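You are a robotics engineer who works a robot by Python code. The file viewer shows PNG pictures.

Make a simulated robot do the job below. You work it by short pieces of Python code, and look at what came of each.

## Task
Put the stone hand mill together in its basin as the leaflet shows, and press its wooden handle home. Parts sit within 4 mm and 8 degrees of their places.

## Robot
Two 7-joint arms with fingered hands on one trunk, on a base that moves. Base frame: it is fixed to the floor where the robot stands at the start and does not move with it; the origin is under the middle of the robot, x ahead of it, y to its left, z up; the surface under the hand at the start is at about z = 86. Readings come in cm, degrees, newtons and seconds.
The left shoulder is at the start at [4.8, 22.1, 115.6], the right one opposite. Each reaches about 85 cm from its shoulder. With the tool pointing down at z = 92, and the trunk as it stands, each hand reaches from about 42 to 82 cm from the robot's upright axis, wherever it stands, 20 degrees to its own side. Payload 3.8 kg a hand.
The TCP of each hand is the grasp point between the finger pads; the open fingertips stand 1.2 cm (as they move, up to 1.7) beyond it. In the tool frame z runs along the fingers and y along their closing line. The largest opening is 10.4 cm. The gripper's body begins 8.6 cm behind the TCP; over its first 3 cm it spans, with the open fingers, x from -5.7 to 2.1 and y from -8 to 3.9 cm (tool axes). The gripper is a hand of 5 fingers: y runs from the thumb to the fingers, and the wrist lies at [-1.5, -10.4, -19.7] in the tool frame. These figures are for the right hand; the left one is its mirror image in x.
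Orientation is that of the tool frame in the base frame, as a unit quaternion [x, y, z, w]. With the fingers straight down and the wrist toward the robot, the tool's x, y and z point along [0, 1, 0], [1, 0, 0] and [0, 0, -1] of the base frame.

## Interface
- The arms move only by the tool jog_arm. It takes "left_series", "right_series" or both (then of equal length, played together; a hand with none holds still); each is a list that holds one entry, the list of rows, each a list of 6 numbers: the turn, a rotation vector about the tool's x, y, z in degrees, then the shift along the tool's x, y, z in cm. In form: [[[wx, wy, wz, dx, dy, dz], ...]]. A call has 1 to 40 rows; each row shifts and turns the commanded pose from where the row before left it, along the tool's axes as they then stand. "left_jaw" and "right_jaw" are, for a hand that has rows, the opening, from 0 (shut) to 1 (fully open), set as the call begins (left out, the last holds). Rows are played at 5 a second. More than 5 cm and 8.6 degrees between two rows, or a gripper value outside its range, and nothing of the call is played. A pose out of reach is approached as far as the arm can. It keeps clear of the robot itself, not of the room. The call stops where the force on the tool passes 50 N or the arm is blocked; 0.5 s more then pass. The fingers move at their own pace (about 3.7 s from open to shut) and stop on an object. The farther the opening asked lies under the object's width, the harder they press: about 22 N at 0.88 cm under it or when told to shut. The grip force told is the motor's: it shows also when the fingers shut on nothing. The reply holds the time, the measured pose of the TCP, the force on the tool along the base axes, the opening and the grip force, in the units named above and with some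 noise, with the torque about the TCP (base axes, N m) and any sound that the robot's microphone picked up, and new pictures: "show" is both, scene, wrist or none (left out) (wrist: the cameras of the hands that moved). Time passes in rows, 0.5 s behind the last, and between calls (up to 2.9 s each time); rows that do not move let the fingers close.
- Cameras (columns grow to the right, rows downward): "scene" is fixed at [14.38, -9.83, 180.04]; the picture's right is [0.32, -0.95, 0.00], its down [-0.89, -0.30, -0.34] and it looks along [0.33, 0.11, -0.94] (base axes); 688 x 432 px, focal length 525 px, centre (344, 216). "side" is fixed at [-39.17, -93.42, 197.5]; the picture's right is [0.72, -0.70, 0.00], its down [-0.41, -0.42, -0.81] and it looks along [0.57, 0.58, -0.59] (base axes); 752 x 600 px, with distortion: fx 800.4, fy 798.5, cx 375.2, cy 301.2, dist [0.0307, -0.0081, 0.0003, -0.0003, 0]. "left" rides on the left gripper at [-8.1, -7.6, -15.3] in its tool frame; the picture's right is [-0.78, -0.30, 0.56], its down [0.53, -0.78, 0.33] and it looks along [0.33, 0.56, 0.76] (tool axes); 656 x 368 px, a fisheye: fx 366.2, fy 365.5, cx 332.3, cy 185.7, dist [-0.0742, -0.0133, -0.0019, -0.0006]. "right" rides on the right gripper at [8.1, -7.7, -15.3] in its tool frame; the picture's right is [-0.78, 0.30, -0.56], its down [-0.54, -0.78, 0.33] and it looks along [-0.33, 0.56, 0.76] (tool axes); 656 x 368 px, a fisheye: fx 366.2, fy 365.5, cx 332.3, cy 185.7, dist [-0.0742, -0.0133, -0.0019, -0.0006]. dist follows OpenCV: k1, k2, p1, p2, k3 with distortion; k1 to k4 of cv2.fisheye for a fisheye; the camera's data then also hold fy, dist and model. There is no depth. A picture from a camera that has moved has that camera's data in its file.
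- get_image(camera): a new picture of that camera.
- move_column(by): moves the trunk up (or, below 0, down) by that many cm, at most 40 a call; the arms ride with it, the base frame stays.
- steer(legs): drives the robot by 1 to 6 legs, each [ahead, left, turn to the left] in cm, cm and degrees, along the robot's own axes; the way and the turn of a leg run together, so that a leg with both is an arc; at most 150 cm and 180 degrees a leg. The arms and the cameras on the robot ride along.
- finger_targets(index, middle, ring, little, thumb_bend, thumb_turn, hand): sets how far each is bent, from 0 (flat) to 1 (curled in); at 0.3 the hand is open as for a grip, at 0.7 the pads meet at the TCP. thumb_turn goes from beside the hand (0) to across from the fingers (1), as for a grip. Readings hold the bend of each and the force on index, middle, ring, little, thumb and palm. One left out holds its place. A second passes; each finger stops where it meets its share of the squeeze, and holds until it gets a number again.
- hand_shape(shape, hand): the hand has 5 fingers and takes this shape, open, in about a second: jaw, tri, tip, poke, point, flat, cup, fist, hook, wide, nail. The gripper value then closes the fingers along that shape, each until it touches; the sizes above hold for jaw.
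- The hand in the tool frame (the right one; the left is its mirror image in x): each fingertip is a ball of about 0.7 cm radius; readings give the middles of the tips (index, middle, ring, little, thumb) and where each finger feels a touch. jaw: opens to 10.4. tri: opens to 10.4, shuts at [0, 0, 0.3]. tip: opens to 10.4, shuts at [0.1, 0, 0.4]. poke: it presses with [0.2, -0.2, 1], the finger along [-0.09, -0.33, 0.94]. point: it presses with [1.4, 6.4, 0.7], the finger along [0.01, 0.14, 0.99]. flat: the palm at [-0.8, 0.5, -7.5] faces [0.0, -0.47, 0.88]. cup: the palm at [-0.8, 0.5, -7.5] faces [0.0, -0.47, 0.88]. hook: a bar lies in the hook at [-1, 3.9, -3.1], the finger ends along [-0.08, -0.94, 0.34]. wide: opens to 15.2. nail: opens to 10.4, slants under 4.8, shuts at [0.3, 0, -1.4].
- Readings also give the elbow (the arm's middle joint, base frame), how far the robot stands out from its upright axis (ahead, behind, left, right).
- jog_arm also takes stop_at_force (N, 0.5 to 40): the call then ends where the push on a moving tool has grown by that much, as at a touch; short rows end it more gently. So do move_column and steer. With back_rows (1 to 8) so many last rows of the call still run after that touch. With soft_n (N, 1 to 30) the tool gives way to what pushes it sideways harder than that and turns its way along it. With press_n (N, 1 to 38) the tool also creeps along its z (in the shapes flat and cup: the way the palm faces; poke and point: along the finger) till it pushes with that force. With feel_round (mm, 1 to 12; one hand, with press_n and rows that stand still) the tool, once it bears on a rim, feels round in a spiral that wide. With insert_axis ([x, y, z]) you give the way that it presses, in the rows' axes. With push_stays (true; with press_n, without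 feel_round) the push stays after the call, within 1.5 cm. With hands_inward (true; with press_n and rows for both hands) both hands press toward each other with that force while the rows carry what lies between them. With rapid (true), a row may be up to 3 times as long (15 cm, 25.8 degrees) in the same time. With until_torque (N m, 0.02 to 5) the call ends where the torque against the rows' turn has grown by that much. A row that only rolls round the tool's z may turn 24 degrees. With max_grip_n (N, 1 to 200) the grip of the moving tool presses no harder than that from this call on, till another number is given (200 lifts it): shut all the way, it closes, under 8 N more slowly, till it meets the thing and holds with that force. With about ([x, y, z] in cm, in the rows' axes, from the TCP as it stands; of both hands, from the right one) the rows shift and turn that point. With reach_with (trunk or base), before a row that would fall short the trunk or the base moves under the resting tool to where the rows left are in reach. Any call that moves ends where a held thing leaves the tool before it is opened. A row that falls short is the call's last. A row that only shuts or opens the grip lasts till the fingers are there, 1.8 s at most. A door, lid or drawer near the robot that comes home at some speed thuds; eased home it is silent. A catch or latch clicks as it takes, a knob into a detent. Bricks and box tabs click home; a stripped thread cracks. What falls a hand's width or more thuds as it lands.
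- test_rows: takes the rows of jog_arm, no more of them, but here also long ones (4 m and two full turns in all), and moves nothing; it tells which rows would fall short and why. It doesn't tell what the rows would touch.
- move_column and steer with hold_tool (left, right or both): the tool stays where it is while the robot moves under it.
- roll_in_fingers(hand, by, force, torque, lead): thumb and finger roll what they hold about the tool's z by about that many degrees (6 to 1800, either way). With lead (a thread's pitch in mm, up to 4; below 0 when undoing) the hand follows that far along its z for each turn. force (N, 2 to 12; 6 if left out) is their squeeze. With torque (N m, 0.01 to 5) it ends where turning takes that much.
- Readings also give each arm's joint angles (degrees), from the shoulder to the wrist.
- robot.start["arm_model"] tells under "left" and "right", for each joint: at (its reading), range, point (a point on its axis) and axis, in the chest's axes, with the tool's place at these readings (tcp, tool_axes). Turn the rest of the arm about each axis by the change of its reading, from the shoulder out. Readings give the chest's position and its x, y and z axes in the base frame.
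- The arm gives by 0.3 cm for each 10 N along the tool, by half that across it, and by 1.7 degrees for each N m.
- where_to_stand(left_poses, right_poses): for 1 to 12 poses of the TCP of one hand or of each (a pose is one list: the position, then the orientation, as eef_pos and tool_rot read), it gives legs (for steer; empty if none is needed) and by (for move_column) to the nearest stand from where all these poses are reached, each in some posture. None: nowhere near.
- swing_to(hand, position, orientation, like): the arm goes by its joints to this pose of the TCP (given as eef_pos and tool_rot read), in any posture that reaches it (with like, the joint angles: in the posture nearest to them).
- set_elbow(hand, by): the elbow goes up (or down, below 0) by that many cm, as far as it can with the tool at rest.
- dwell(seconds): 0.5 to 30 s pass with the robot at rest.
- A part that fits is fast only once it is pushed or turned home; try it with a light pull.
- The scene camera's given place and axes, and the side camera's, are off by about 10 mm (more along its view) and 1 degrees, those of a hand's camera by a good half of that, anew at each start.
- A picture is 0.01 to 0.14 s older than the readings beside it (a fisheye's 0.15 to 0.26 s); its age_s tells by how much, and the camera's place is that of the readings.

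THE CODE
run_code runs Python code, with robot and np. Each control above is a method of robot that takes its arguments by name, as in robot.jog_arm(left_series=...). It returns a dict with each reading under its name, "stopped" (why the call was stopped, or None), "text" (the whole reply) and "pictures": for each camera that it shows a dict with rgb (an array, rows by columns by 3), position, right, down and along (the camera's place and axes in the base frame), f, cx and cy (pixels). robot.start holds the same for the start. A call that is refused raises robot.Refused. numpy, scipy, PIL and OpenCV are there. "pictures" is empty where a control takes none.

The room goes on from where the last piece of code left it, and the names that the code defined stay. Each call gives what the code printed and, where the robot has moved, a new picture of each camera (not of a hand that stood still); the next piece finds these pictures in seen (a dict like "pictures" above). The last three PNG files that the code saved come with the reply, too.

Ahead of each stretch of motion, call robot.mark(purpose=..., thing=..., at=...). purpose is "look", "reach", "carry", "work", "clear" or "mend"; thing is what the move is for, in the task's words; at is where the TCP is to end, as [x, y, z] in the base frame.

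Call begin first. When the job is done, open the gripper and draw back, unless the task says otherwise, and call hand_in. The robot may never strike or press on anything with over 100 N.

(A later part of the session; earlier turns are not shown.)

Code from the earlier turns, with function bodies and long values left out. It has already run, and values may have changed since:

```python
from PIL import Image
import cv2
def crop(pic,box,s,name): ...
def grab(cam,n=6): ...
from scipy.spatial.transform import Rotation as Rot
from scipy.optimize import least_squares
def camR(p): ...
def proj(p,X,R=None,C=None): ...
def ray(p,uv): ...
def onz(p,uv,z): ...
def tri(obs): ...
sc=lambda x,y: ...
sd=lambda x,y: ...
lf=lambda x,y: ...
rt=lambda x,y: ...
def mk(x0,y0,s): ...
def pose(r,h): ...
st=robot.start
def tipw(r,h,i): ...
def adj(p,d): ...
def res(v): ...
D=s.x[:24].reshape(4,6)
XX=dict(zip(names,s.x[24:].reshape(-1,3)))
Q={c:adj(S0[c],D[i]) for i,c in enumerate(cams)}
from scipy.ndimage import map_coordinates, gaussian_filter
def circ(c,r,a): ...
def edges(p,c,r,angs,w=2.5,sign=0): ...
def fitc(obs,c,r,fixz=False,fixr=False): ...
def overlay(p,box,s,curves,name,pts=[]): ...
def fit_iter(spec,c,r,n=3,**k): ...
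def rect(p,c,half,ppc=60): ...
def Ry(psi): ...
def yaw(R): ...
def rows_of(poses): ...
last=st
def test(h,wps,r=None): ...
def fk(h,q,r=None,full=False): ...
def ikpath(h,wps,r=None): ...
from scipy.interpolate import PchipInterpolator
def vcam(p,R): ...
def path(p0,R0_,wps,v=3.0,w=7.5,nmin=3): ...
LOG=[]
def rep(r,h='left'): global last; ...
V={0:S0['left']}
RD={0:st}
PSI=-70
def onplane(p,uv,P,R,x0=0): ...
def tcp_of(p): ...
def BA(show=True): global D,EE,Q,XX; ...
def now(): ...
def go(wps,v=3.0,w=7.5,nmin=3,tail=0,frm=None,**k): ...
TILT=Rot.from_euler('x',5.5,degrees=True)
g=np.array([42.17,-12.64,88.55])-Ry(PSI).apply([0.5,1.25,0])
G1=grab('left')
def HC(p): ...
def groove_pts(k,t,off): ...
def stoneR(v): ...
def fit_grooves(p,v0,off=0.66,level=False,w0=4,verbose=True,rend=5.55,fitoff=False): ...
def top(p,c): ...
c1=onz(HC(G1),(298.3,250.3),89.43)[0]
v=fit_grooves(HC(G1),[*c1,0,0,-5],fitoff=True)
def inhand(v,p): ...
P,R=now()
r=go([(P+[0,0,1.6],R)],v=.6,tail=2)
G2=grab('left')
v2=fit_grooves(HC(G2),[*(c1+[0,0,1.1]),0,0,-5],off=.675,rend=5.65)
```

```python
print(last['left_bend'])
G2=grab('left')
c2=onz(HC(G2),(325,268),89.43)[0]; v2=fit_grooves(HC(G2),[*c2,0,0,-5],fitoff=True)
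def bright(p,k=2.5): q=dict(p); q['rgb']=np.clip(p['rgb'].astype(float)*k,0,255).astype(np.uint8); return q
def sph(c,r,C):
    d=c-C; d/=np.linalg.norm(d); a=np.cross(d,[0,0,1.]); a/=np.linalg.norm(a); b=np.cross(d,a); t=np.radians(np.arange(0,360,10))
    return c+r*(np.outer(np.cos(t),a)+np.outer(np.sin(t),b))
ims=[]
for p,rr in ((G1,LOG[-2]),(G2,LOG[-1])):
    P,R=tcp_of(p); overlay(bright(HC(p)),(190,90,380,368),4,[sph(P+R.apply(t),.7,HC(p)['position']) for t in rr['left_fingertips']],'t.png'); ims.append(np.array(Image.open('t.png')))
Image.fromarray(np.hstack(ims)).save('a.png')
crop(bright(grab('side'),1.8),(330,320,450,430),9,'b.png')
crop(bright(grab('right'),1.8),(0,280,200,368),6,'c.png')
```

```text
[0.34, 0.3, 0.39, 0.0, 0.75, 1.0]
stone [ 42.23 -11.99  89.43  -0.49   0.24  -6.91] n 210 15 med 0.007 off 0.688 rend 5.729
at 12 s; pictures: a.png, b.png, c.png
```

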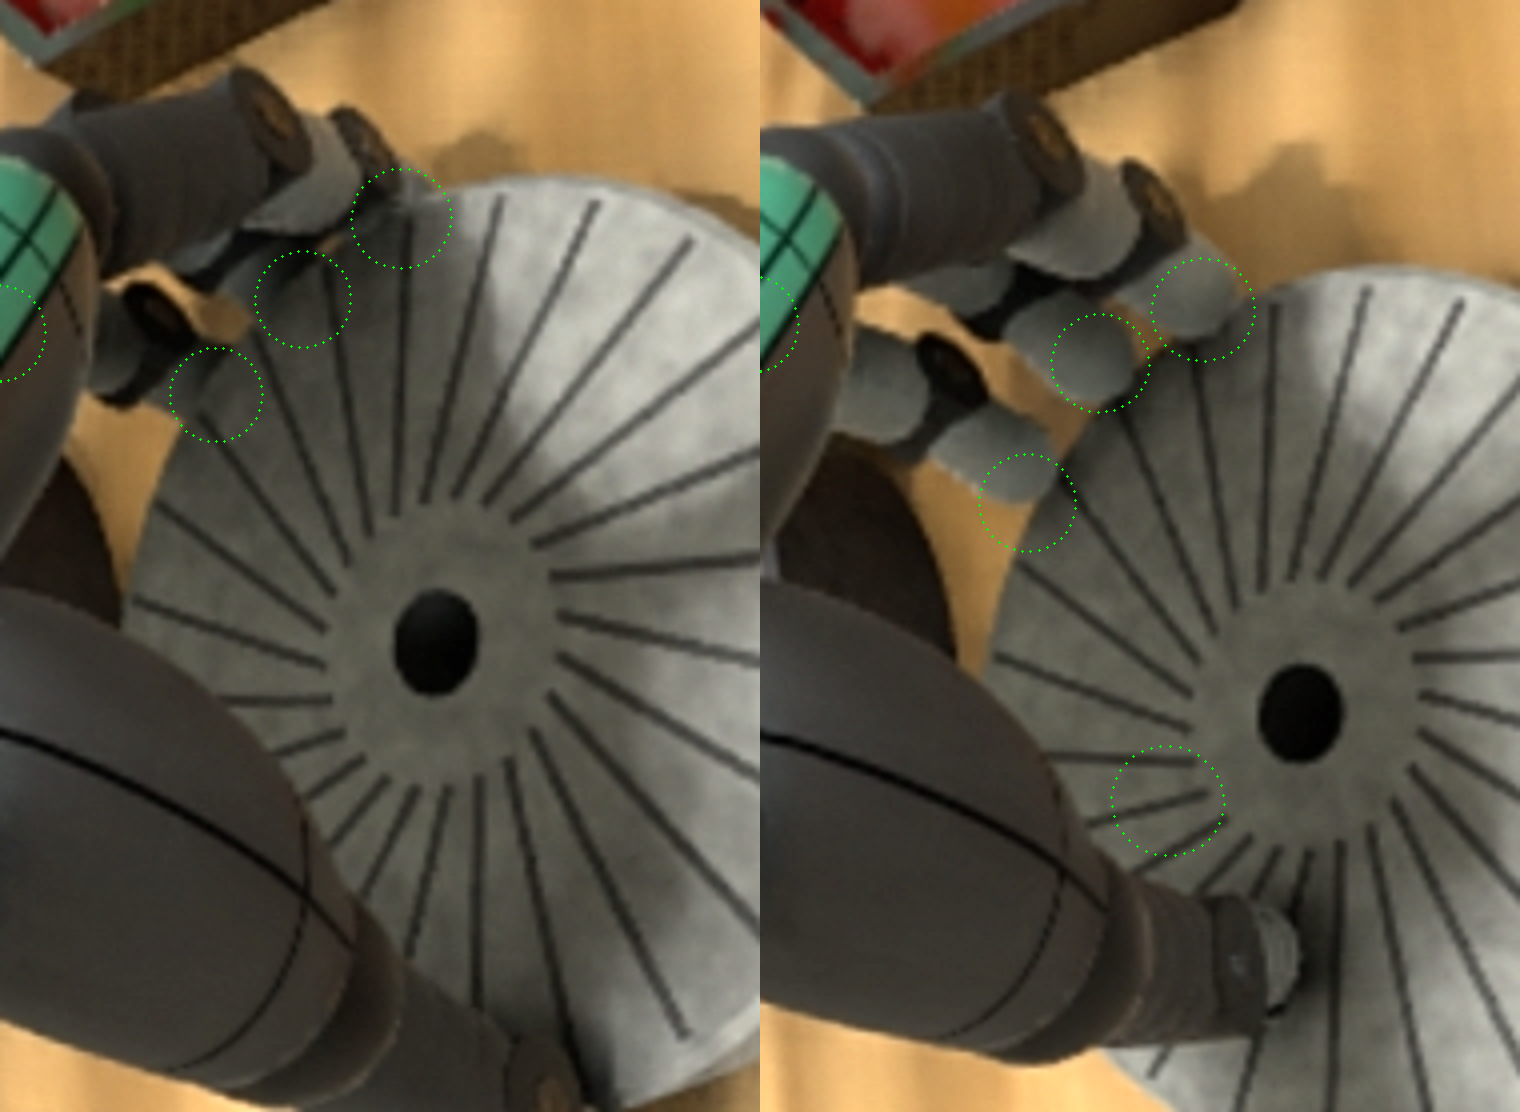

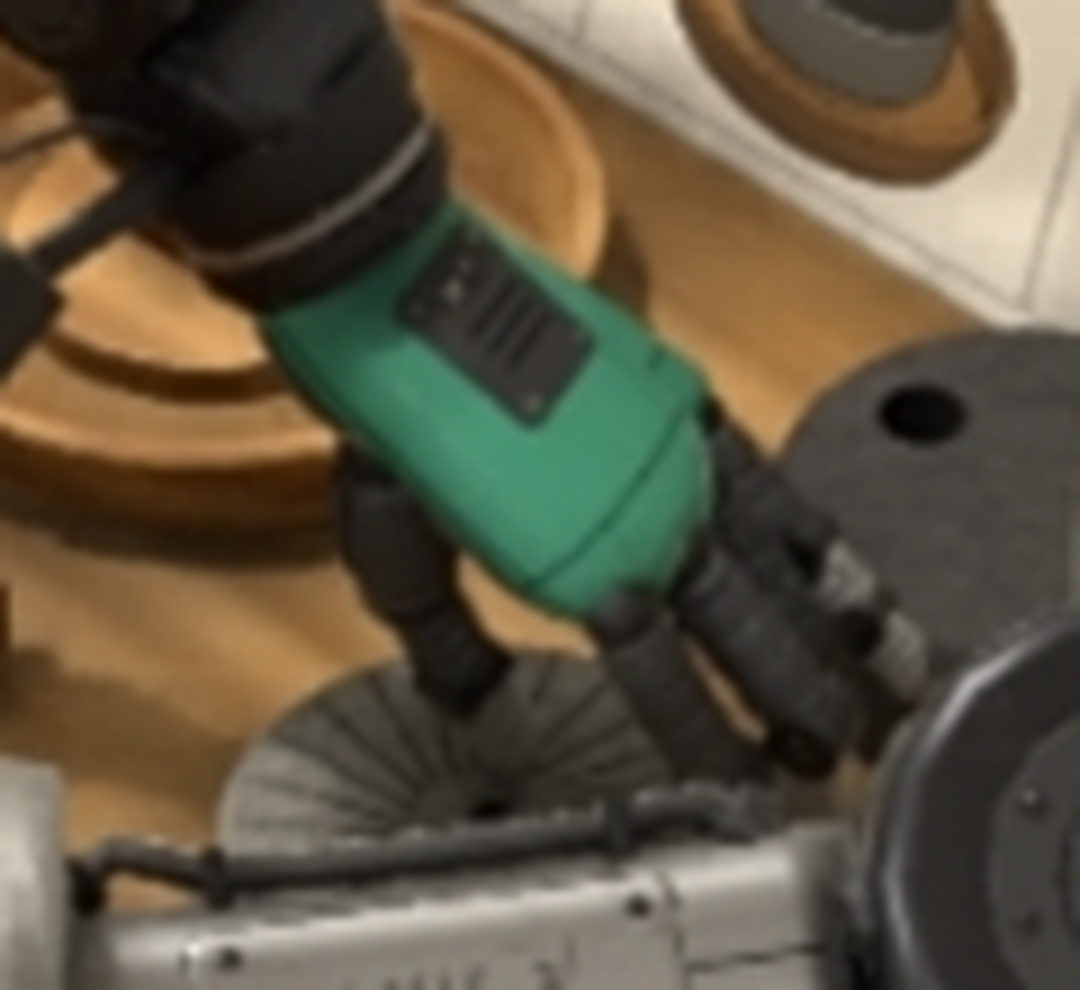

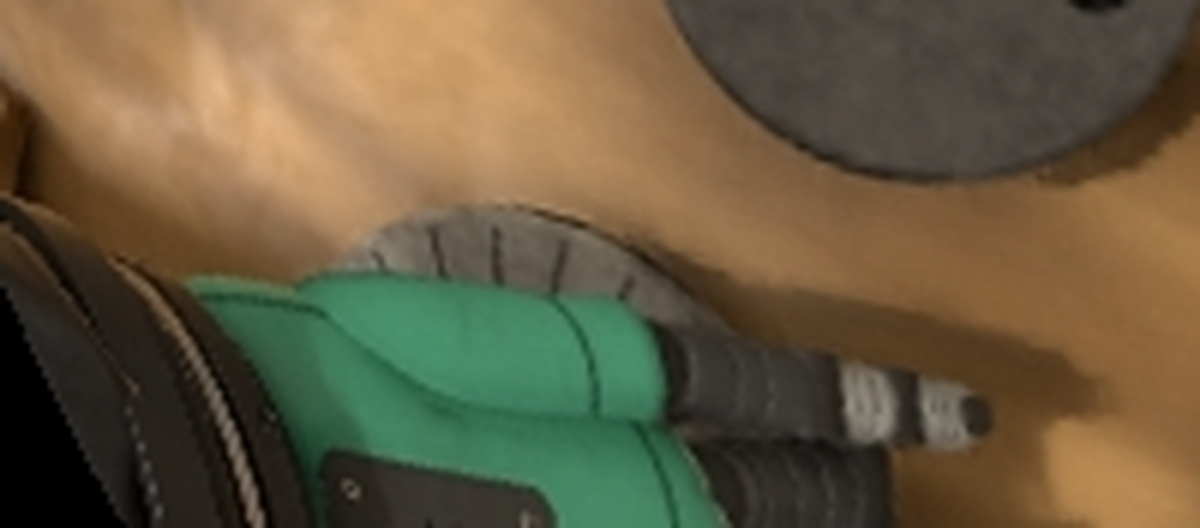

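```python
TILT=Rot.from_euler('x',6.5,degrees=True); RG=Ry(PSI)*TILT
cs=np.array([42.2,-11.97,89.43])
g=cs-RG.apply([0.6,2.0,-1.85]); print(g)
robot.mark(purpose='mend',thing='lower stone',at=g.tolist())
cmd=(np.array([41.4,-11.68,88.5+1.6]),Ry(PSI)*Rot.from_euler('x',5.5,degrees=True))
r=go([([g[0],g[1],91.2],RG)],frm=cmd,v=1)
r=rep(robot.finger_targets(index=.06,middle=.08,ring=.06,thumb_bend=.15,thumb_turn=.97,hand='left')); print(r['left_bend'])
G3=grab('left'); print(now()[0])
v3=fit_grooves(HC(G3),[*cs,0,0,-7],fitoff=True)
crop(bright(grab('side'),1.8),(330,320,450,430),9,'b.png')
```

```text
[ 40.88 -10.11  87.82]
t 12.9 stopped None | pos [ 41.05 -10.15  91.26] yaw -70.3 z-axis [-0.033, 0.108, -0.994] F [0.2, 0.1, -0.2] T [0.0, -0.03, 0.0] w 3.69 grip 0.0
  ff [0.0, 0.0, 0.1, 0.0, 0.0, 0.1] tips [[-0.66, 4.48, 0.02], [1.18, 5.42, 0.05], [2.84, 3.72, -0.07], [4.6, 7.7, -3.72], [1.96, 0.09, -0.18]] elbow [29.45, 27.21, 100.45] q [63.4, 15.0, -62.0, 105.2, 57.3, -82.8, 5.0]
   ["left joints allow a turn about the tool's z of: [130.0, -150.0]"]
t 14.2 stopped None | pos [ 41.03 -10.16  91.24] yaw -70.3 z-axis [-0.035, 0.107, -0.994] F [1.1, 0.6, 0.0] T [0.01, 0.03, -0.02] w 13.5 grip 0.0
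  ff [0.0, 0.0, 0.1, 0.0, 0.0, 0.0] tips [[-0.99, 7.97, -0.99], [1.11, 8.04, -0.37], [3.09, 7.6, -0.97], [4.6, 7.7, -3.72], [-0.64, -7.04, -0.22]] elbow [29.28, 26.89, 100.28] q [63.4, 15.0, -62.0, 105.2, 57.3, -82.9, 5.0]
   ['left_mean force: [-0.25, -0.17, -0.11]', 'right_mean force: [-0.09, -0.06, 0.04]']
[0.16, 0.18, 0.19, 0.0, 0.27, 0.93]
[ 40.9  -10.21  91.16]
stone [ 42.2  -11.96  89.43  11.26   5.69  -2.56] n 99 4 med 0.030 off 0.667 rend 5.454
at 14 s; pictures: scene, left, side, b.png
```

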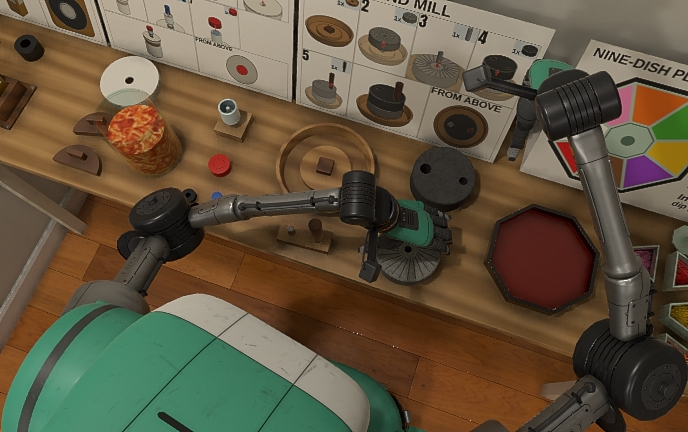

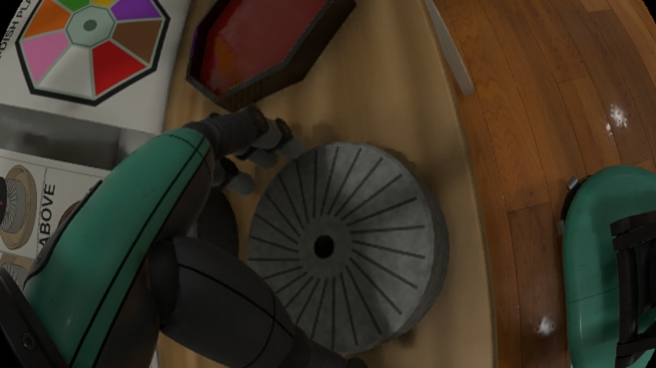

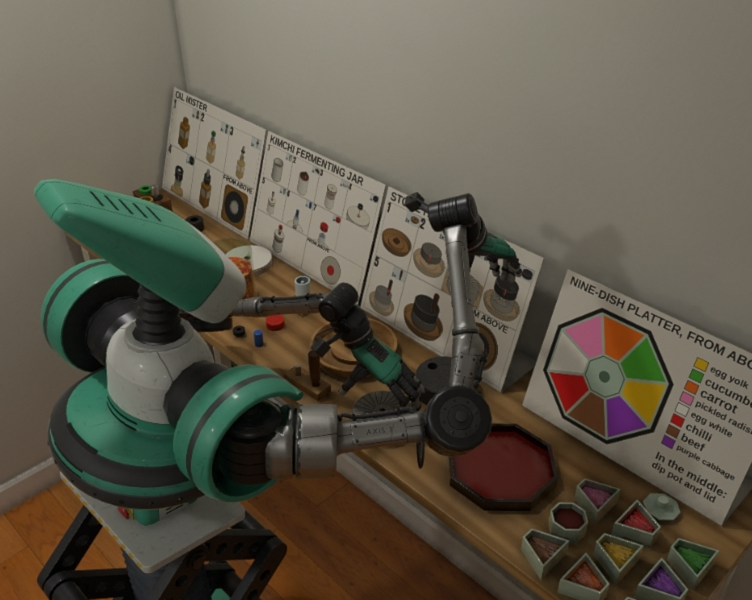

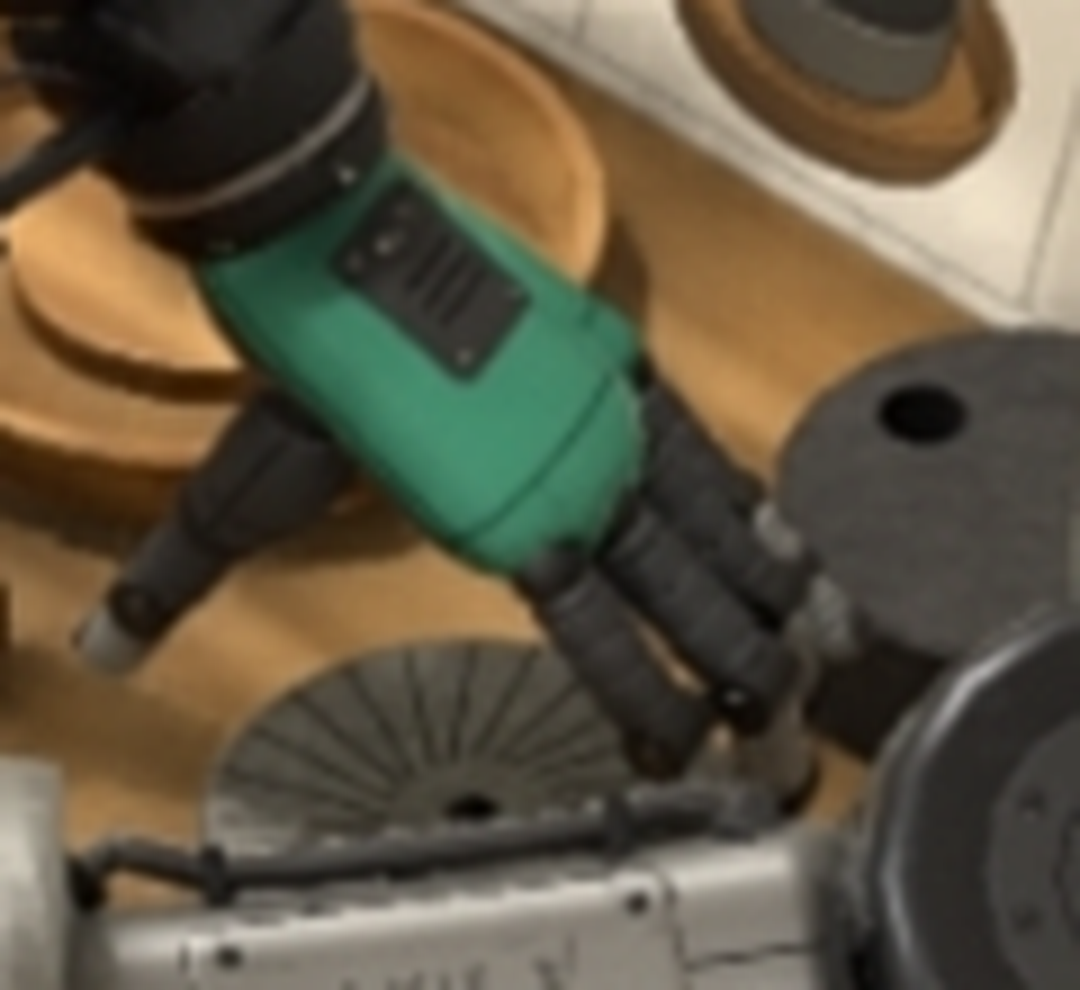

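```python
c3=onz(HC(G3),(323.7,246.7),89.43)[0]; print(c3)
for y0 in (-7,-12,-2): v3=fit_grooves(HC(G3),[*c3,0,0,y0],fitoff=True)
def hp(p,c):
    im=rect(p,c,6.2,40).astype(float).mean(2); im=cv2.medianBlur(cv2.morphologyEx(im.astype(np.float32),cv2.MORPH_CLOSE,np.ones((11,11))),5)
    return np.clip(128+1500*(gaussian_filter(im,3)/gaussian_filter(im,16)-1),0,255).astype(np.uint8)
Image.fromarray(np.hstack([hp(Q['L2'],[42.19,-12.63,89.43]),hp(HC(G2),v2[:3]),hp(HC(G3),c3)])).save('a.png')
```

```text
[ 41.8  -11.5   89.43]
stone [ 41.82 -11.53  89.43  -0.26   0.17  -6.67] n 229 19 med 0.008 off 0.677 rend 5.642
stone [ 41.82 -11.53  89.43  -0.26   0.17  -6.67] n 229 19 med 0.008 off 0.677 rend 5.642
stone [ 41.82 -11.53  89.43  -0.26   0.17  -6.67] n 229 19 med 0.008 off 0.677 rend 5.642
at 14 s; pictures: a.png
```

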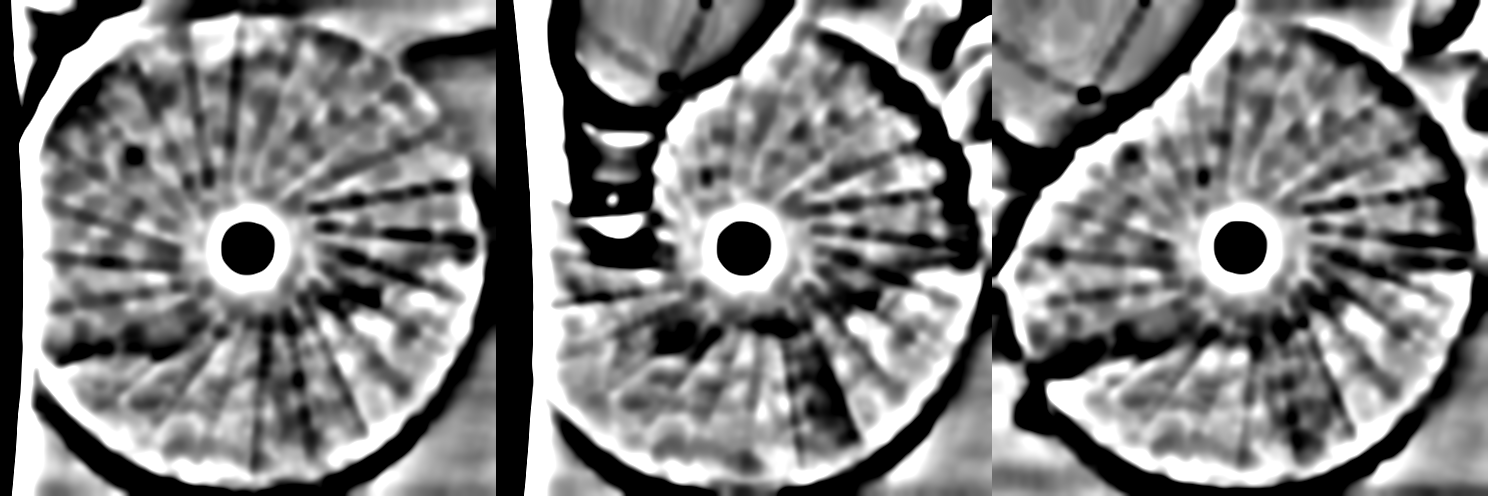

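```python
TILT=Rot.from_euler('x',5.5,degrees=True); RG=Ry(PSI)*TILT
cs=v3[:3].copy(); g=cs-RG.apply([0.55,2.1,-1.9]); print(g)
robot.mark(purpose='reach',thing='lower stone',at=g.tolist())
r=go([([g[0],g[1],90.6],RG),(g,RG)],v=.55,stop_at_force=4); print(r['left_bend'],now()[0])
if not r['stopped']:
    r=rep(robot.finger_targets(index=.4,middle=.4,ring=.4,thumb_bend=.7,hand='left')); print(r['left_bend'])
G4=grab('left'); v4=fit_grooves(HC(G4),v3,off=.68,rend=5.67,w0=6); print(inhand(v4,G4)[0])
crop(bright(grab('side'),1.8),(330,320,450,430),9,'b.png')
crop(bright(G4),(190,90,460,368),4,'a.png')
```

```text
[40.53 -9.58 87.74]
t 16.5 stopped None | pos [40.68 -9.44 87.83] yaw -70.0 z-axis [-0.031, 0.094, -0.995] F [0.4, -0.3, 0.7] T [-0.09, -0.05, 0.01] w 14.83 grip 0.7
  ff [1.1, 0.3, 0.0, 0.1, 0.1, 0.1] tips [[-0.87, 8.91, -1.94], [1.09, 9.63, -1.02], [3.22, 9.09, -1.78], [4.6, 7.7, -3.72], [-0.64, -7.24, -0.3]] elbow [28.26, 28.52, 99.12] q [59.9, 18.0, -64.4, 106.2, 54.9, -78.0, 4.2]
   ['left_touch: [[-0.93, 7.65, -2.52], -, -, -, -]', "left joints allow a turn about the tool's z of: [140.0, -160.0]"]
[0.06, 0.08, 0.06, 0.0, 0.22, 0.94] [40.48 -9.46 87.71]
t 17.8 stopped None | pos [40.69 -9.59 88.13] yaw -70.5 z-axis [-0.025, 0.089, -0.996] F [4.1, -1.5, 7.0] T [-0.25, -0.03, -0.24] w 12.4 grip 21.8
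  ff [7.4, 8.8, 7.0, 0.1, 19.7, 0.1] tips [[-0.86, 8.74, -1.55], [1.14, 8.82, -0.51], [3.08, 7.96, -0.93], [4.6, 7.7, -3.72], [-0.81, -4.96, 0.47]] elbow [28.27, 28.72, 99.43] q [60.0, 18.1, -64.1, 106.4, 55.3, -77.8, 3.6]
   ['left_mean force: [1.46, -0.85, 5.37]', 'left_touch: [[-0.93, 7.77, -2.14], [1.14, 7.83, -2.05], [2.91, 7.27, -2.15], -, [-0.63, -4.0, -1.16]]', 'right_mean force: [-0.23, 0.09, -0.04]']
[0.07, 0.13, 0.15, 0.0, 0.07, 0.95]
stone [ 41.84 -11.47  89.37  -0.27   0.28  -5.17] n 181 16 med 0.008 off 0.680 rend 5.670
[ 0.5   2.07 -1.42]
at 18 s; pictures: scene, left, side, b.png, a.png
```

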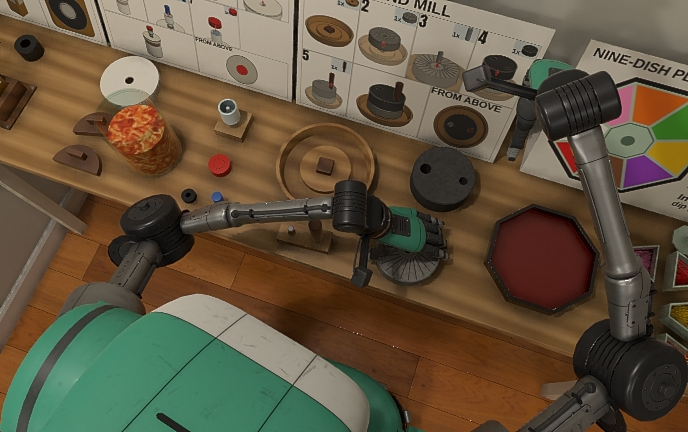

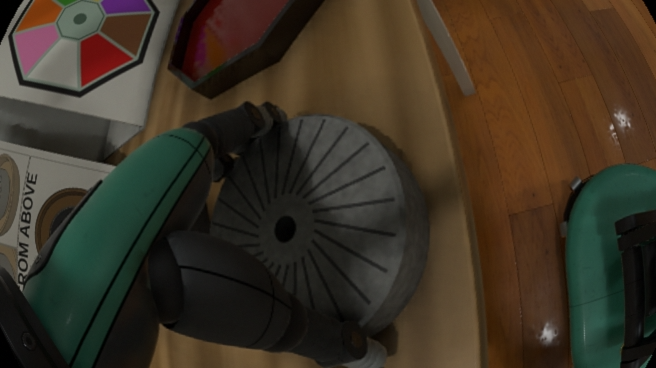

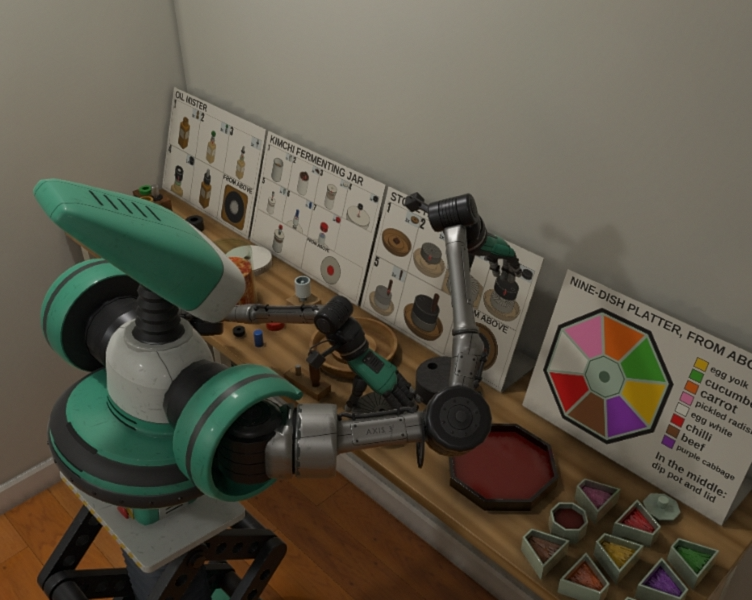

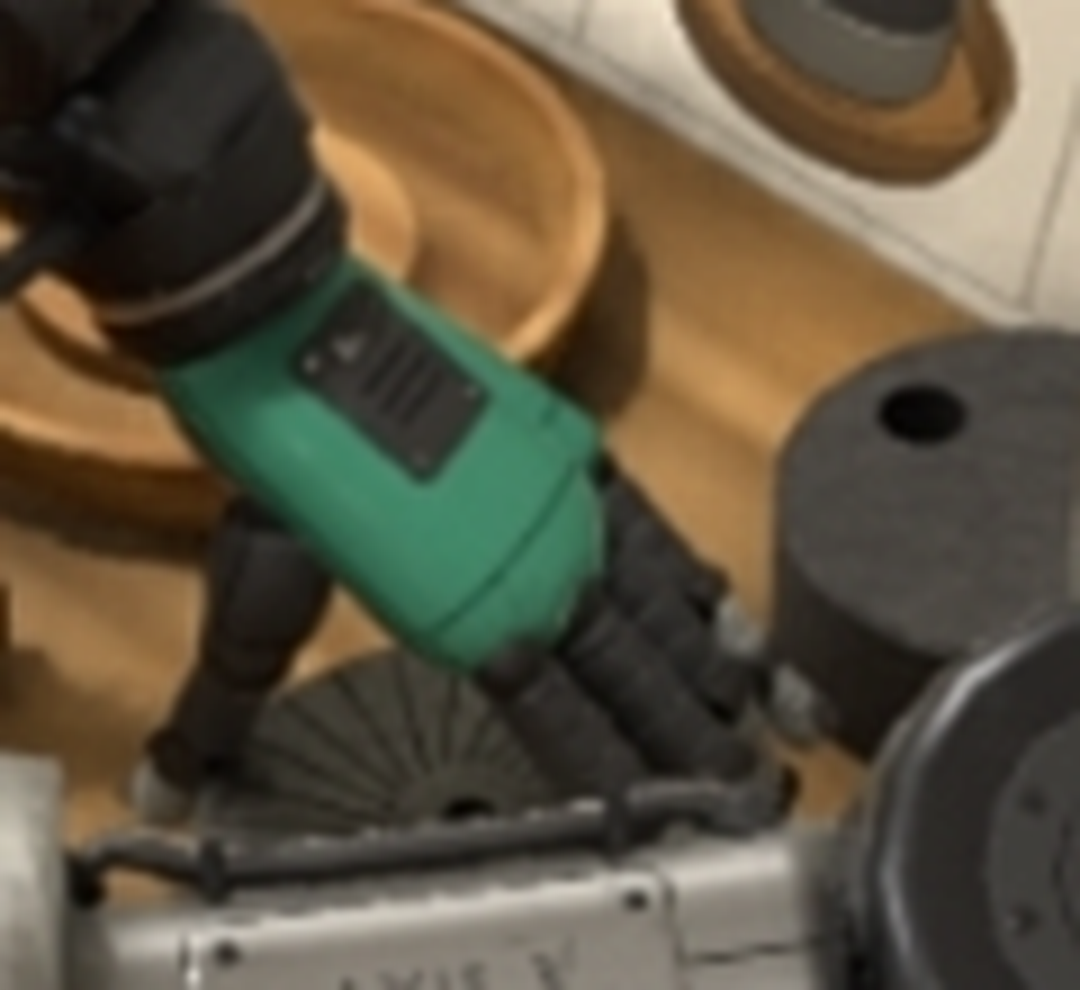

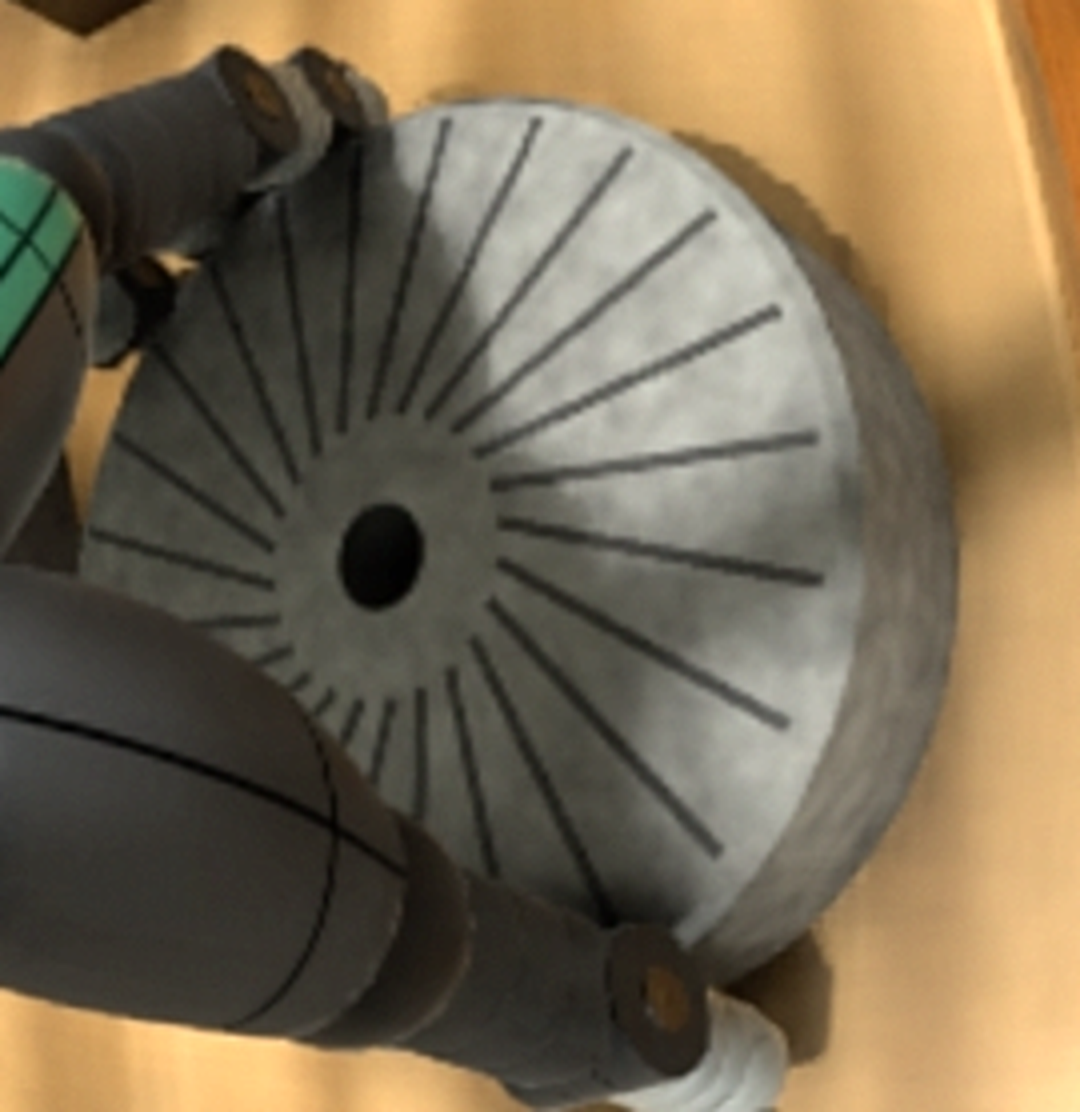

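```python
robot.mark(purpose='carry',thing='lower stone',at=[51.6,10.3,90.0])
r=go([(g+[0,0,1.6],RG)],frm=(g,RG),v=.6,tail=2)
def stone_now(prev,prevpic,**k):
    G=grab('left',3); a,Rr=inhand(prev,prevpic); P,R=tcp_of(G); c=P+R.apply(a); p=HC(G)
    u=proj(p,c)[0]; im=gaussian_filter(G['rgb'].astype(float).mean(2),4); x0,y0=int(u[0])-22,int(u[1])-22
    w=im[y0:y0+45,x0:x0+45]; j,i=np.unravel_index(w.argmin(),w.shape); d=ray(p,(x0+i,y0+j))[0]
    c=p['position']+d*np.linalg.norm(c-p['position']); Rw=R*Rr; z=Rw.apply([0,0,1]); x=Rw.apply([1,0,0])
    v=fit_grooves(p,[*c,-57.3*z[1],57.3*z[0],np.degrees(np.arctan2(x[1],x[0]))],off=.68,rend=5.67,w0=6,**k); print('in hand',inhand(v,G)[0],'tcp',P); return v,G
v5,G5=stone_now(v4,G4)
crop(bright(G5),(190,90,460,368),4,'a.png')
```

```text
t 19.7 stopped None | pos [40.76 -9.49 89.34] yaw -69.9 z-axis [-0.036, 0.099, -0.994] F [1.5, 1.1, -3.3] T [0.12, 0.09, 0.0] w 11.55 grip 11.8
  ff [4.8, 5.9, 1.6, 0.1, 11.2, 0.1] tips [[-0.75, 8.44, -1.23], [1.13, 8.3, -0.2], [2.83, 7.8, -0.64], [4.6, 7.7, -3.72], [-1.19, -4.58, 0.44]] elbow [28.55, 28.23, 100.01] q [61.3, 17.5, -63.3, 106.4, 56.3, -79.9, 4.7]
   ['left_mean force: [1.47, 0.75, -5.55]', 'left_touch: [[-0.73, 7.67, -1.07], [1.02, 7.63, -0.91], [2.48, 7.13, -1.12], -, [-1.25, -4.03, 0.09]]', 'right_mean force: [0.67, 0.21, 0.26]', "left joints allow a turn about the tool's z of: [140.0, -160.0]"]
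stone [ 41.56 -11.39  89.3   -0.3    0.14  -1.91] n 197 15 med 0.007 off 0.680 rend 5.670
in hand [ 0.22  2.07 -0.36] tcp [40.64 -9.49 89.16]
at 20 s; pictures: scene, left, side, a.png
```

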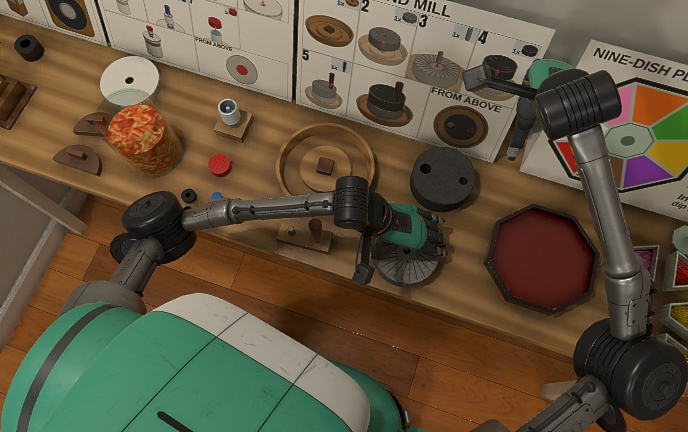

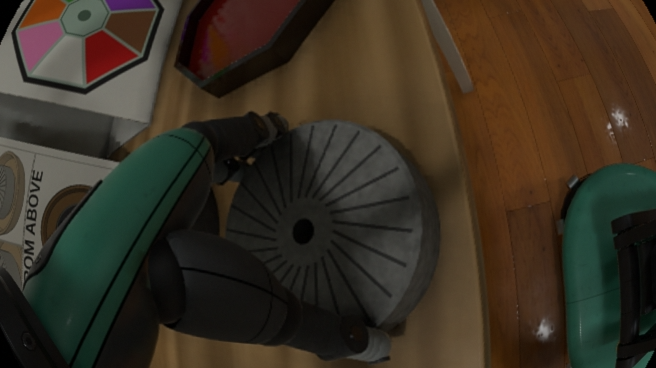

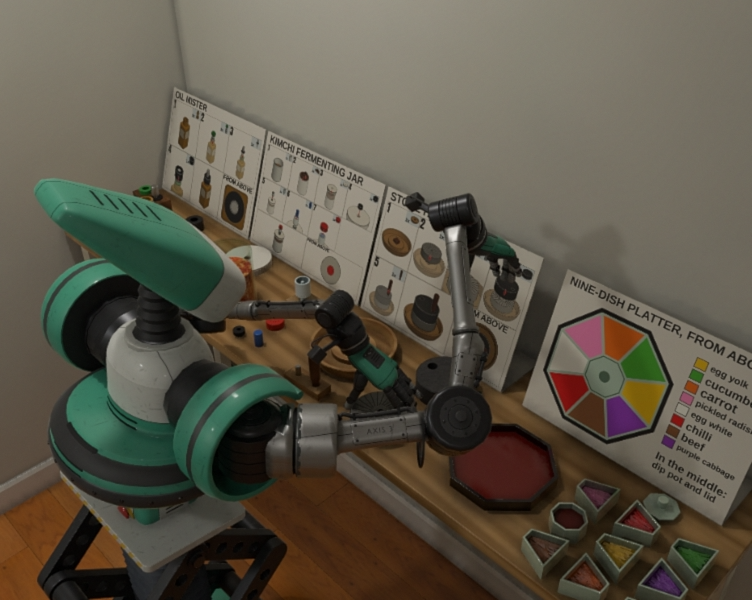

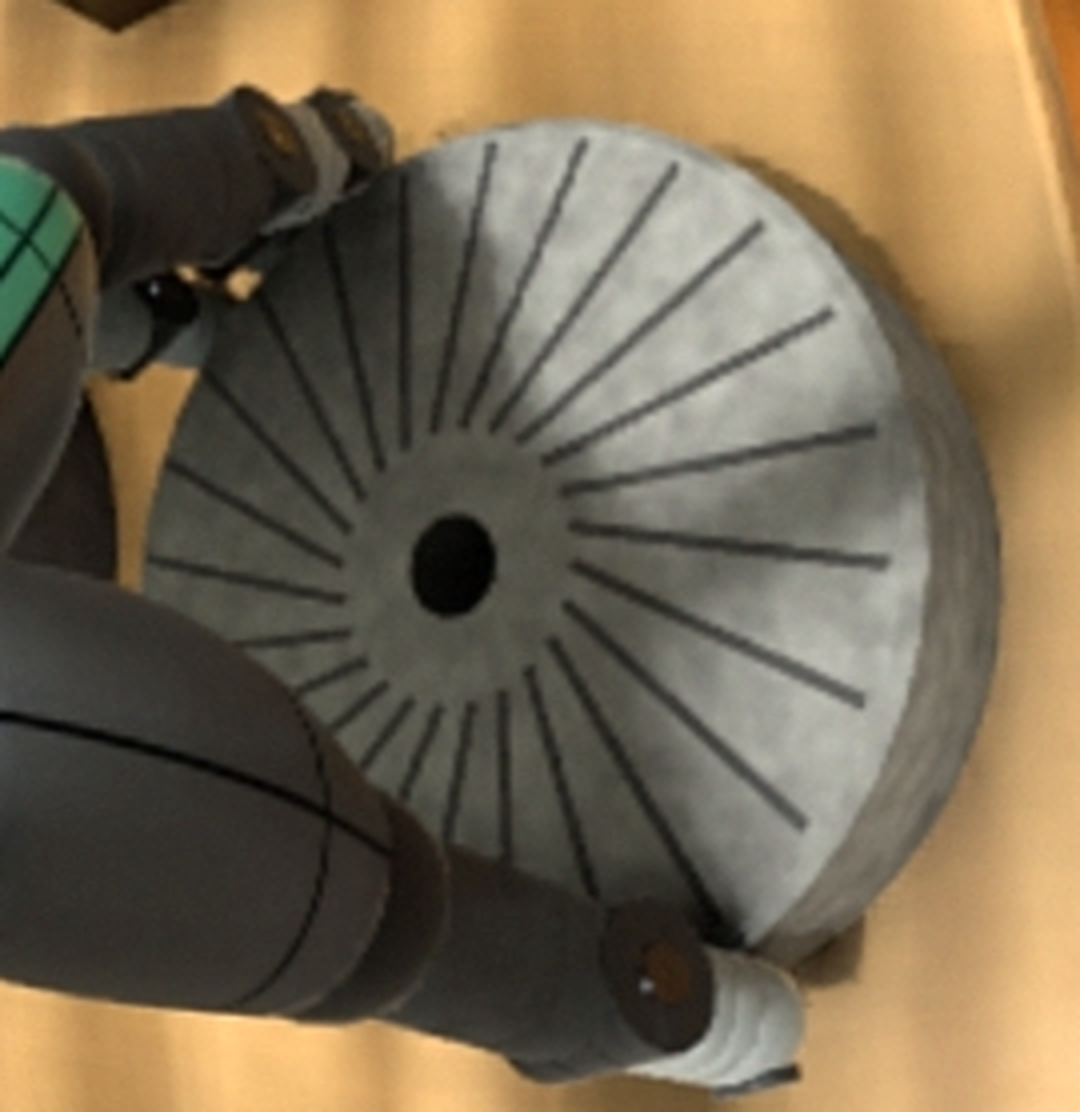

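```python
def HR(h,phi=0,th=62,de=5):
    return Rot.from_euler('z',phi,degrees=True)*Rot.from_euler('y',-de,degrees=True)*Ry(90 if h=='left' else -90)*Rot.from_euler('x',th,degrees=True)
MID={'left':np.array([1.1,10.25,-1.57]),'right':np.array([-1.1,10.25,-1.57])}
def HP(h,c,rad,phi=0,th=62,de=5):
    R=HR(h,phi,th,de); o=Rot.from_euler('z',phi,degrees=True).apply([0,1 if h=='left' else -1,0])
    return np.array(c,float)+o*rad-R.apply(MID[h]),R
def ikpath(h,wps,r=None):
    r=r or last; q=np.array(r[h+'_joint angles'],float); p0,Ra=fk(h,q,r)
    for p,a in wps:
        Rb=Ry(a) if np.isscalar(a) else a; p=np.array(p,float)
        for s in np.linspace(0,1,25)[1:]:
            pt=p0+(p-p0)*s; Rt=Ra*Rot.from_rotvec((Ra.inv()*Rb).as_rotvec()*s)
            for it in range(2):
                def e(q):
                    P,R=fk(h,q,r); return np.r_[pt-P,30*(Rt*R.inv()).as_rotvec()]
                e0=e(q); J=np.array([(e0-e(q+d*.01))/.01 for d in np.eye(7)]).T
                q=q+np.linalg.pinv(J)@e0
        p0,Ra=p,Rb; pts=fk(h,q,r,True)[2]; print(h,p,np.round(q),'elbow',pts[3],'wrist',pts[5])
def test2(W):
    t=robot.test_rows(**{h+'_series':[rows_of([pose(last,h)]+W[h])] for h in W}); return [l[:230] for l in t['text'].split('\n') if 'fingertips' not in l]
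for phi in (-15,-30):
    W={h:[HP(h,[42,-11.4,97],9,phi),HP(h,[41.6,-11.4,87],6,phi),HP(h,[47,-8,93],5.5,phi),HP(h,[52.9,8.4,89.2],5.5,phi),HP(h,[52.9,8.4,89.2],5.5,phi+30),HP(h,[52.9,8.4,89.2],5.5,phi-30),HP(h,[57.8,-13.7,88],5.5,-5),HP(h,[52.9,8.4,96],5.5,0)] for h in('left','right')}
    print(phi,test2(W))
    if phi==-15:
        for h in W: ikpath(h,W[h])
```

```text
-15 ['every row is in reach']
left [ 43.08  -8.79 105.38] [  59.    1.  -32.  103.   60. -120.  142.] elbow [29.16 21.25 99.37] wrist [ 43.32   4.1  123.66]
left [ 41.91 -11.69  95.38] [  48.    4.  -40.  104.   53. -108.  137.] elbow [25.37 22.35 94.78] wrist [ 42.14   1.21 113.66]
left [ 47.18  -8.77 101.38] [  58.    3.  -33.   95.   58. -113.  133.] elbow [29.   22.12 99.12] wrist [ 47.41   4.12 119.66]
left [53.08  7.63 97.58] [  55.   20.  -23.   89.   63. -113.  112.] elbow [27.13 31.09 98.91] wrist [ 53.31  20.52 115.86]
left [53.44  7.82 97.58] [  46.   20.  -19.  105.   53. -110.  143.] elbow [24.19 31.22 95.65] wrist [ 47.2   19.11 115.86]
left [52.67  7.64 97.58] [  67.   16.  -31.   68.   67. -118.   80.] elbow [ 30.58  28.92 103.45] wrist [ 59.32  18.69 115.86]
left [ 58.11 -14.43  96.38] [ 68.  -7. -37.  61.  49. -95. 128.] elbow [ 31.05  16.7  103.76] wrist [ 56.1   -1.69 114.66]
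left [ 53.27   7.7  104.38] [  58.   18.  -19.   96.   62. -118.  132.] elbow [ 28.31  30.41 100.23] wrist [ 50.16  20.22 122.66]
right [ 41.63 -14.2  105.38] [ 49.  58. -20. 130. -90.  99. -19.] elbow [ 17.69 -46.33 105.32] wrist [ 35.39 -25.48 123.65]
right [ 42.01 -11.3   95.38] [  37.   57.  -28.  132. -105.   87.  -21.] elbow [ 15.48 -45.77 102.03] wrist [ 35.77 -22.58 113.65]
right [ 47.54  -7.42 101.38] [  56.   42.  -35.  119. -105.   98.  -19.] elbow [ 23.52 -40.29 102.28] wrist [ 41.3  -18.7  119.65]
right [53.44  8.98 97.58] [  66.   15.  -52.   94. -121.   92.  -15.] elbow [ 30.41 -27.17 102.29] wrist [ 47.2   -2.3  115.85]
right [53.08  9.17 97.58] [  71.   12.  -51.   78. -107.   94.  -52.] elbow [ 31.67 -25.78 104.49] wrist [ 53.31  -3.72 115.85]
right [53.66  8.63 97.58] [  65.   10.  -55.   99. -136.   97.   20.] elbow [ 30.32 -24.98 101.5 ] wrist [ 42.61   1.99 115.85]
right [ 58.23 -13.04  96.38] [  63.   38.  -40.   86. -104.   93.  -52.] elbow [ 25.97 -38.5  103.7 ] wrist [ 54.04 -25.23 114.65]
right [ 53.27   9.1  104.38] [  76.   12.  -49.   86. -109.   98.  -31.] elbow [ 32.46 -26.16 106.74] wrist [ 50.16  -3.41 122.65]
-30 ['every row is in reach']
at 20 s; pictures: scene, side
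```

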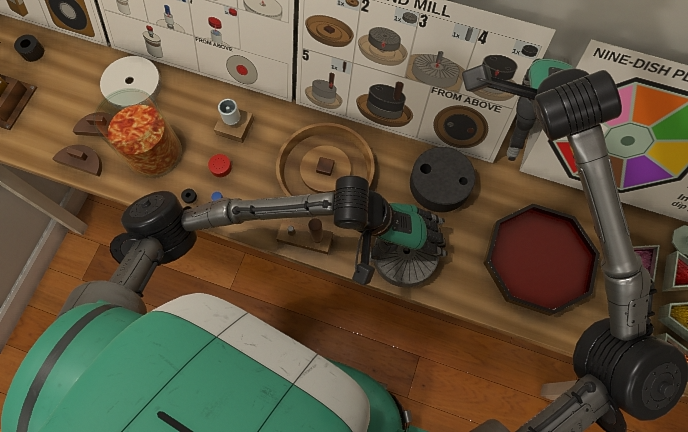

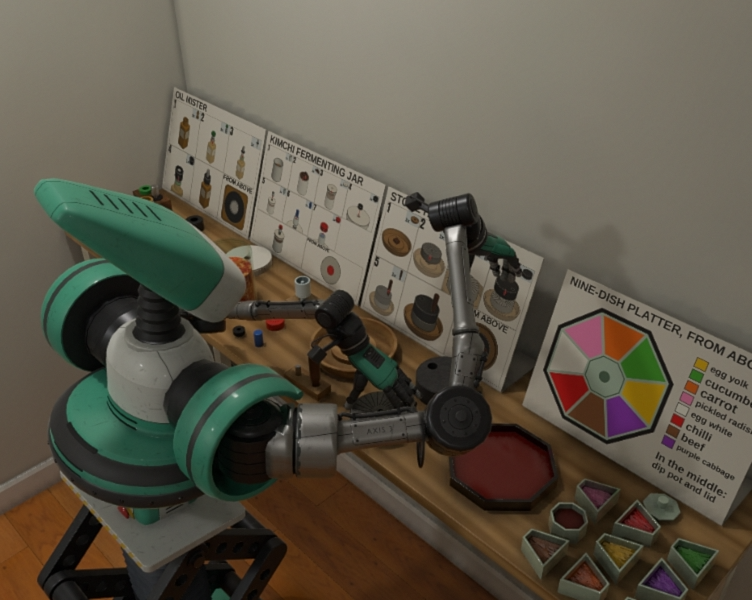

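```python
TH,DE=63,8
WR={'left':np.array([1.5,-10.4,-19.7]),'right':np.array([-1.5,-10.4,-19.7])}
def track(poses,ts,ref=np.zeros(3)):
    Ra=poses[0][1]; Y=np.array([np.r_[np.array(p)+R.apply(ref),(R*Ra.inv()).as_rotvec()] for p,R in poses]); f=PchipInterpolator(ts,Y)
    def F_(s):
        y=f(s); R=Rot.from_rotvec(y[3:])*Ra; return y[:3]-R.apply(ref),R
    return F_
def sample(T,v=3.,nmin=3,ramp=3.):
    n=nmin
    while True:
        sp=np.minimum(1,np.minimum(np.arange(n)+1,n-np.arange(n))/ramp); s=np.r_[0,np.cumsum(sp)]/sp.sum()
        PS={h:[T[h](x) for x in s] for h in T}; rows={h:rows_of(PS[h]) for h in T}; a=np.vstack(list(rows.values()))
        if np.linalg.norm(a[:,:3],axis=1).max()<8.5 and np.linalg.norm(a[:,3:],axis=1).max()<=v: return PS,rows
        n+=1
def body(h,P,R,thumb=True):
    m=np.array([1 if h=='left' else -1,1,1]); B=[([1.1,10.2,-1.6],.9),([-.9,8.9,-1.9],.9),([3.2,9.1,-1.8],.9),([4.6,7.7,-3.7],.9),([-.6,2.5,-8],1.8),([4.2,2,-8.5],1.8),([1.5,-3,-11],4),([1.5,-7,-15.5],4.8),([1.5,-10.4,-19.7],6),([-8.1,-7.6,-15.3],3.2)]
    B+=[([-.6,-7.2,-.3],1),([0,-4.5,-4.5],1.5)] if thumb else [([-4.2,1,-5],1.2),([-3,-2,-8],1.5)]
    return np.array([P+R.apply(np.array(b)*m) for b,r in B]),np.array([r for b,r in B])
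OBST={'handle':([38.8,5.1],1.2,96.2),'upper':([57.8,-13.7],6,90.5),'lower':([41.6,-11.4],6,89.5),'basin':([52.9,8.4],9.7,89.2),'platter':([48.3,-35.5],10.5,89.5),'air':([56.4,29.7],2.2,94.5),'jar':([45.6,41.8],5.6,104)}
def clear(PS,thumb={'left':True,'right':False},skip=()):
    out={}
    def put(k,d,i):
        if k not in out or d<out[k][0]: out[k]=(round(float(d),1),i)
    for i in range(len(next(iter(PS.values())))):
        Bs={h:body(h,*PS[h][i],thumb[h]) for h in PS}
        for h,(X,r) in Bs.items():
            for k,(c,rad,zt) in OBST.items():
                if k not in skip: put(h[0]+'-'+k,(np.hypot(np.maximum(np.linalg.norm(X[:,:2]-c,axis=1)-rad,0),np.maximum(X[:,2]-zt,0))-r).min(),i)
            put(h[0]+'-leaflet',((65.5+.327*(np.minimum(X[:,2],115)-86.1)-X[:,0])*.95-r).min(),i)
        if len(Bs)==2:
            (X,r),(Y,s_)=Bs.values(); put('hands',(np.linalg.norm(X[:,None]-Y[None],axis=2)-r[:,None]-s_[None]).min(),i)
    return {k:v for k,v in out.items() if v[0]<8}
CMD={'left':(g+[0,0,1.6],RG),'right':pose(st,'right')}
PHI=-18; cs=np.array([41.56,-11.39,0])
preL=HP('left',cs+[0,0,93],10,PHI,TH,DE); preR=HP('right',cs+[0,0,93],11,PHI,TH,DE)
rv=(preL[1]*RG.inv()).as_rotvec(); print(np.degrees(np.linalg.norm(rv)),RG.inv().apply(rv/np.linalg.norm(rv)))
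mid=Rot.from_rotvec(rv*.1)*RG
wl=CMD['left'][0]+RG.apply(WR['left'])
T={'left':track([CMD['left'],(wl+[0,0,5.5]-mid.apply(WR['left']),mid),preL],[0,.16,1],WR['left']),
   'right':track([CMD['right'],CMD['right'],preR],[0,.15,1],WR['right'])}
PS,rows=sample(T); print(len(rows['left']),clear(PS))
print(clear({h:PS[h][4:] for h in PS}))
print(robot.test_rows(left_series=[rows['left']],right_series=[rows['right']])['text'])
```

```text
143.1016723248784 [ 0.1  -0.58 -0.81]
31 {'l-handle': (3.5, 31), 'l-upper': (3.8, 0), 'l-lower': (0.5, 0), 'l-basin': (4.3, 31), 'l-platter': (5.5, 0), 'r-lower': (5.2, 31), 'r-platter': (5.7, 29), 'r-leaflet': (6.5, 5), 'hands': (6.9, 22)}
{'l-handle': (3.5, 27), 'l-upper': (5.0, 13), 'l-lower': (3.9, 21), 'l-basin': (4.3, 27), 'l-platter': (7.3, 0), 'r-lower': (5.2, 27), 'r-platter': (5.7, 25), 'r-leaflet': (6.5, 1), 'hands': (6.9, 18)}
every row is in reach
left fingertips at the last pose, as now bent (base frame): [[45.9, -3.4, 94.8], [43.9, -3.7, 94.2], [42.2, -3.0, 94.6], [41.1, 0.1, 95.8], [42.7, -10.1, 105.6]]
right fingertips at the last pose, as now bent (base frame): [[40.5, -18.8, 96.3], [39.0, -18.2, 95.9], [37.2, -18.0, 95.9], [35.2, -19.1, 96.7], [40.2, -13.2, 106.6]]
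at 20 s; pictures: scene, side
```

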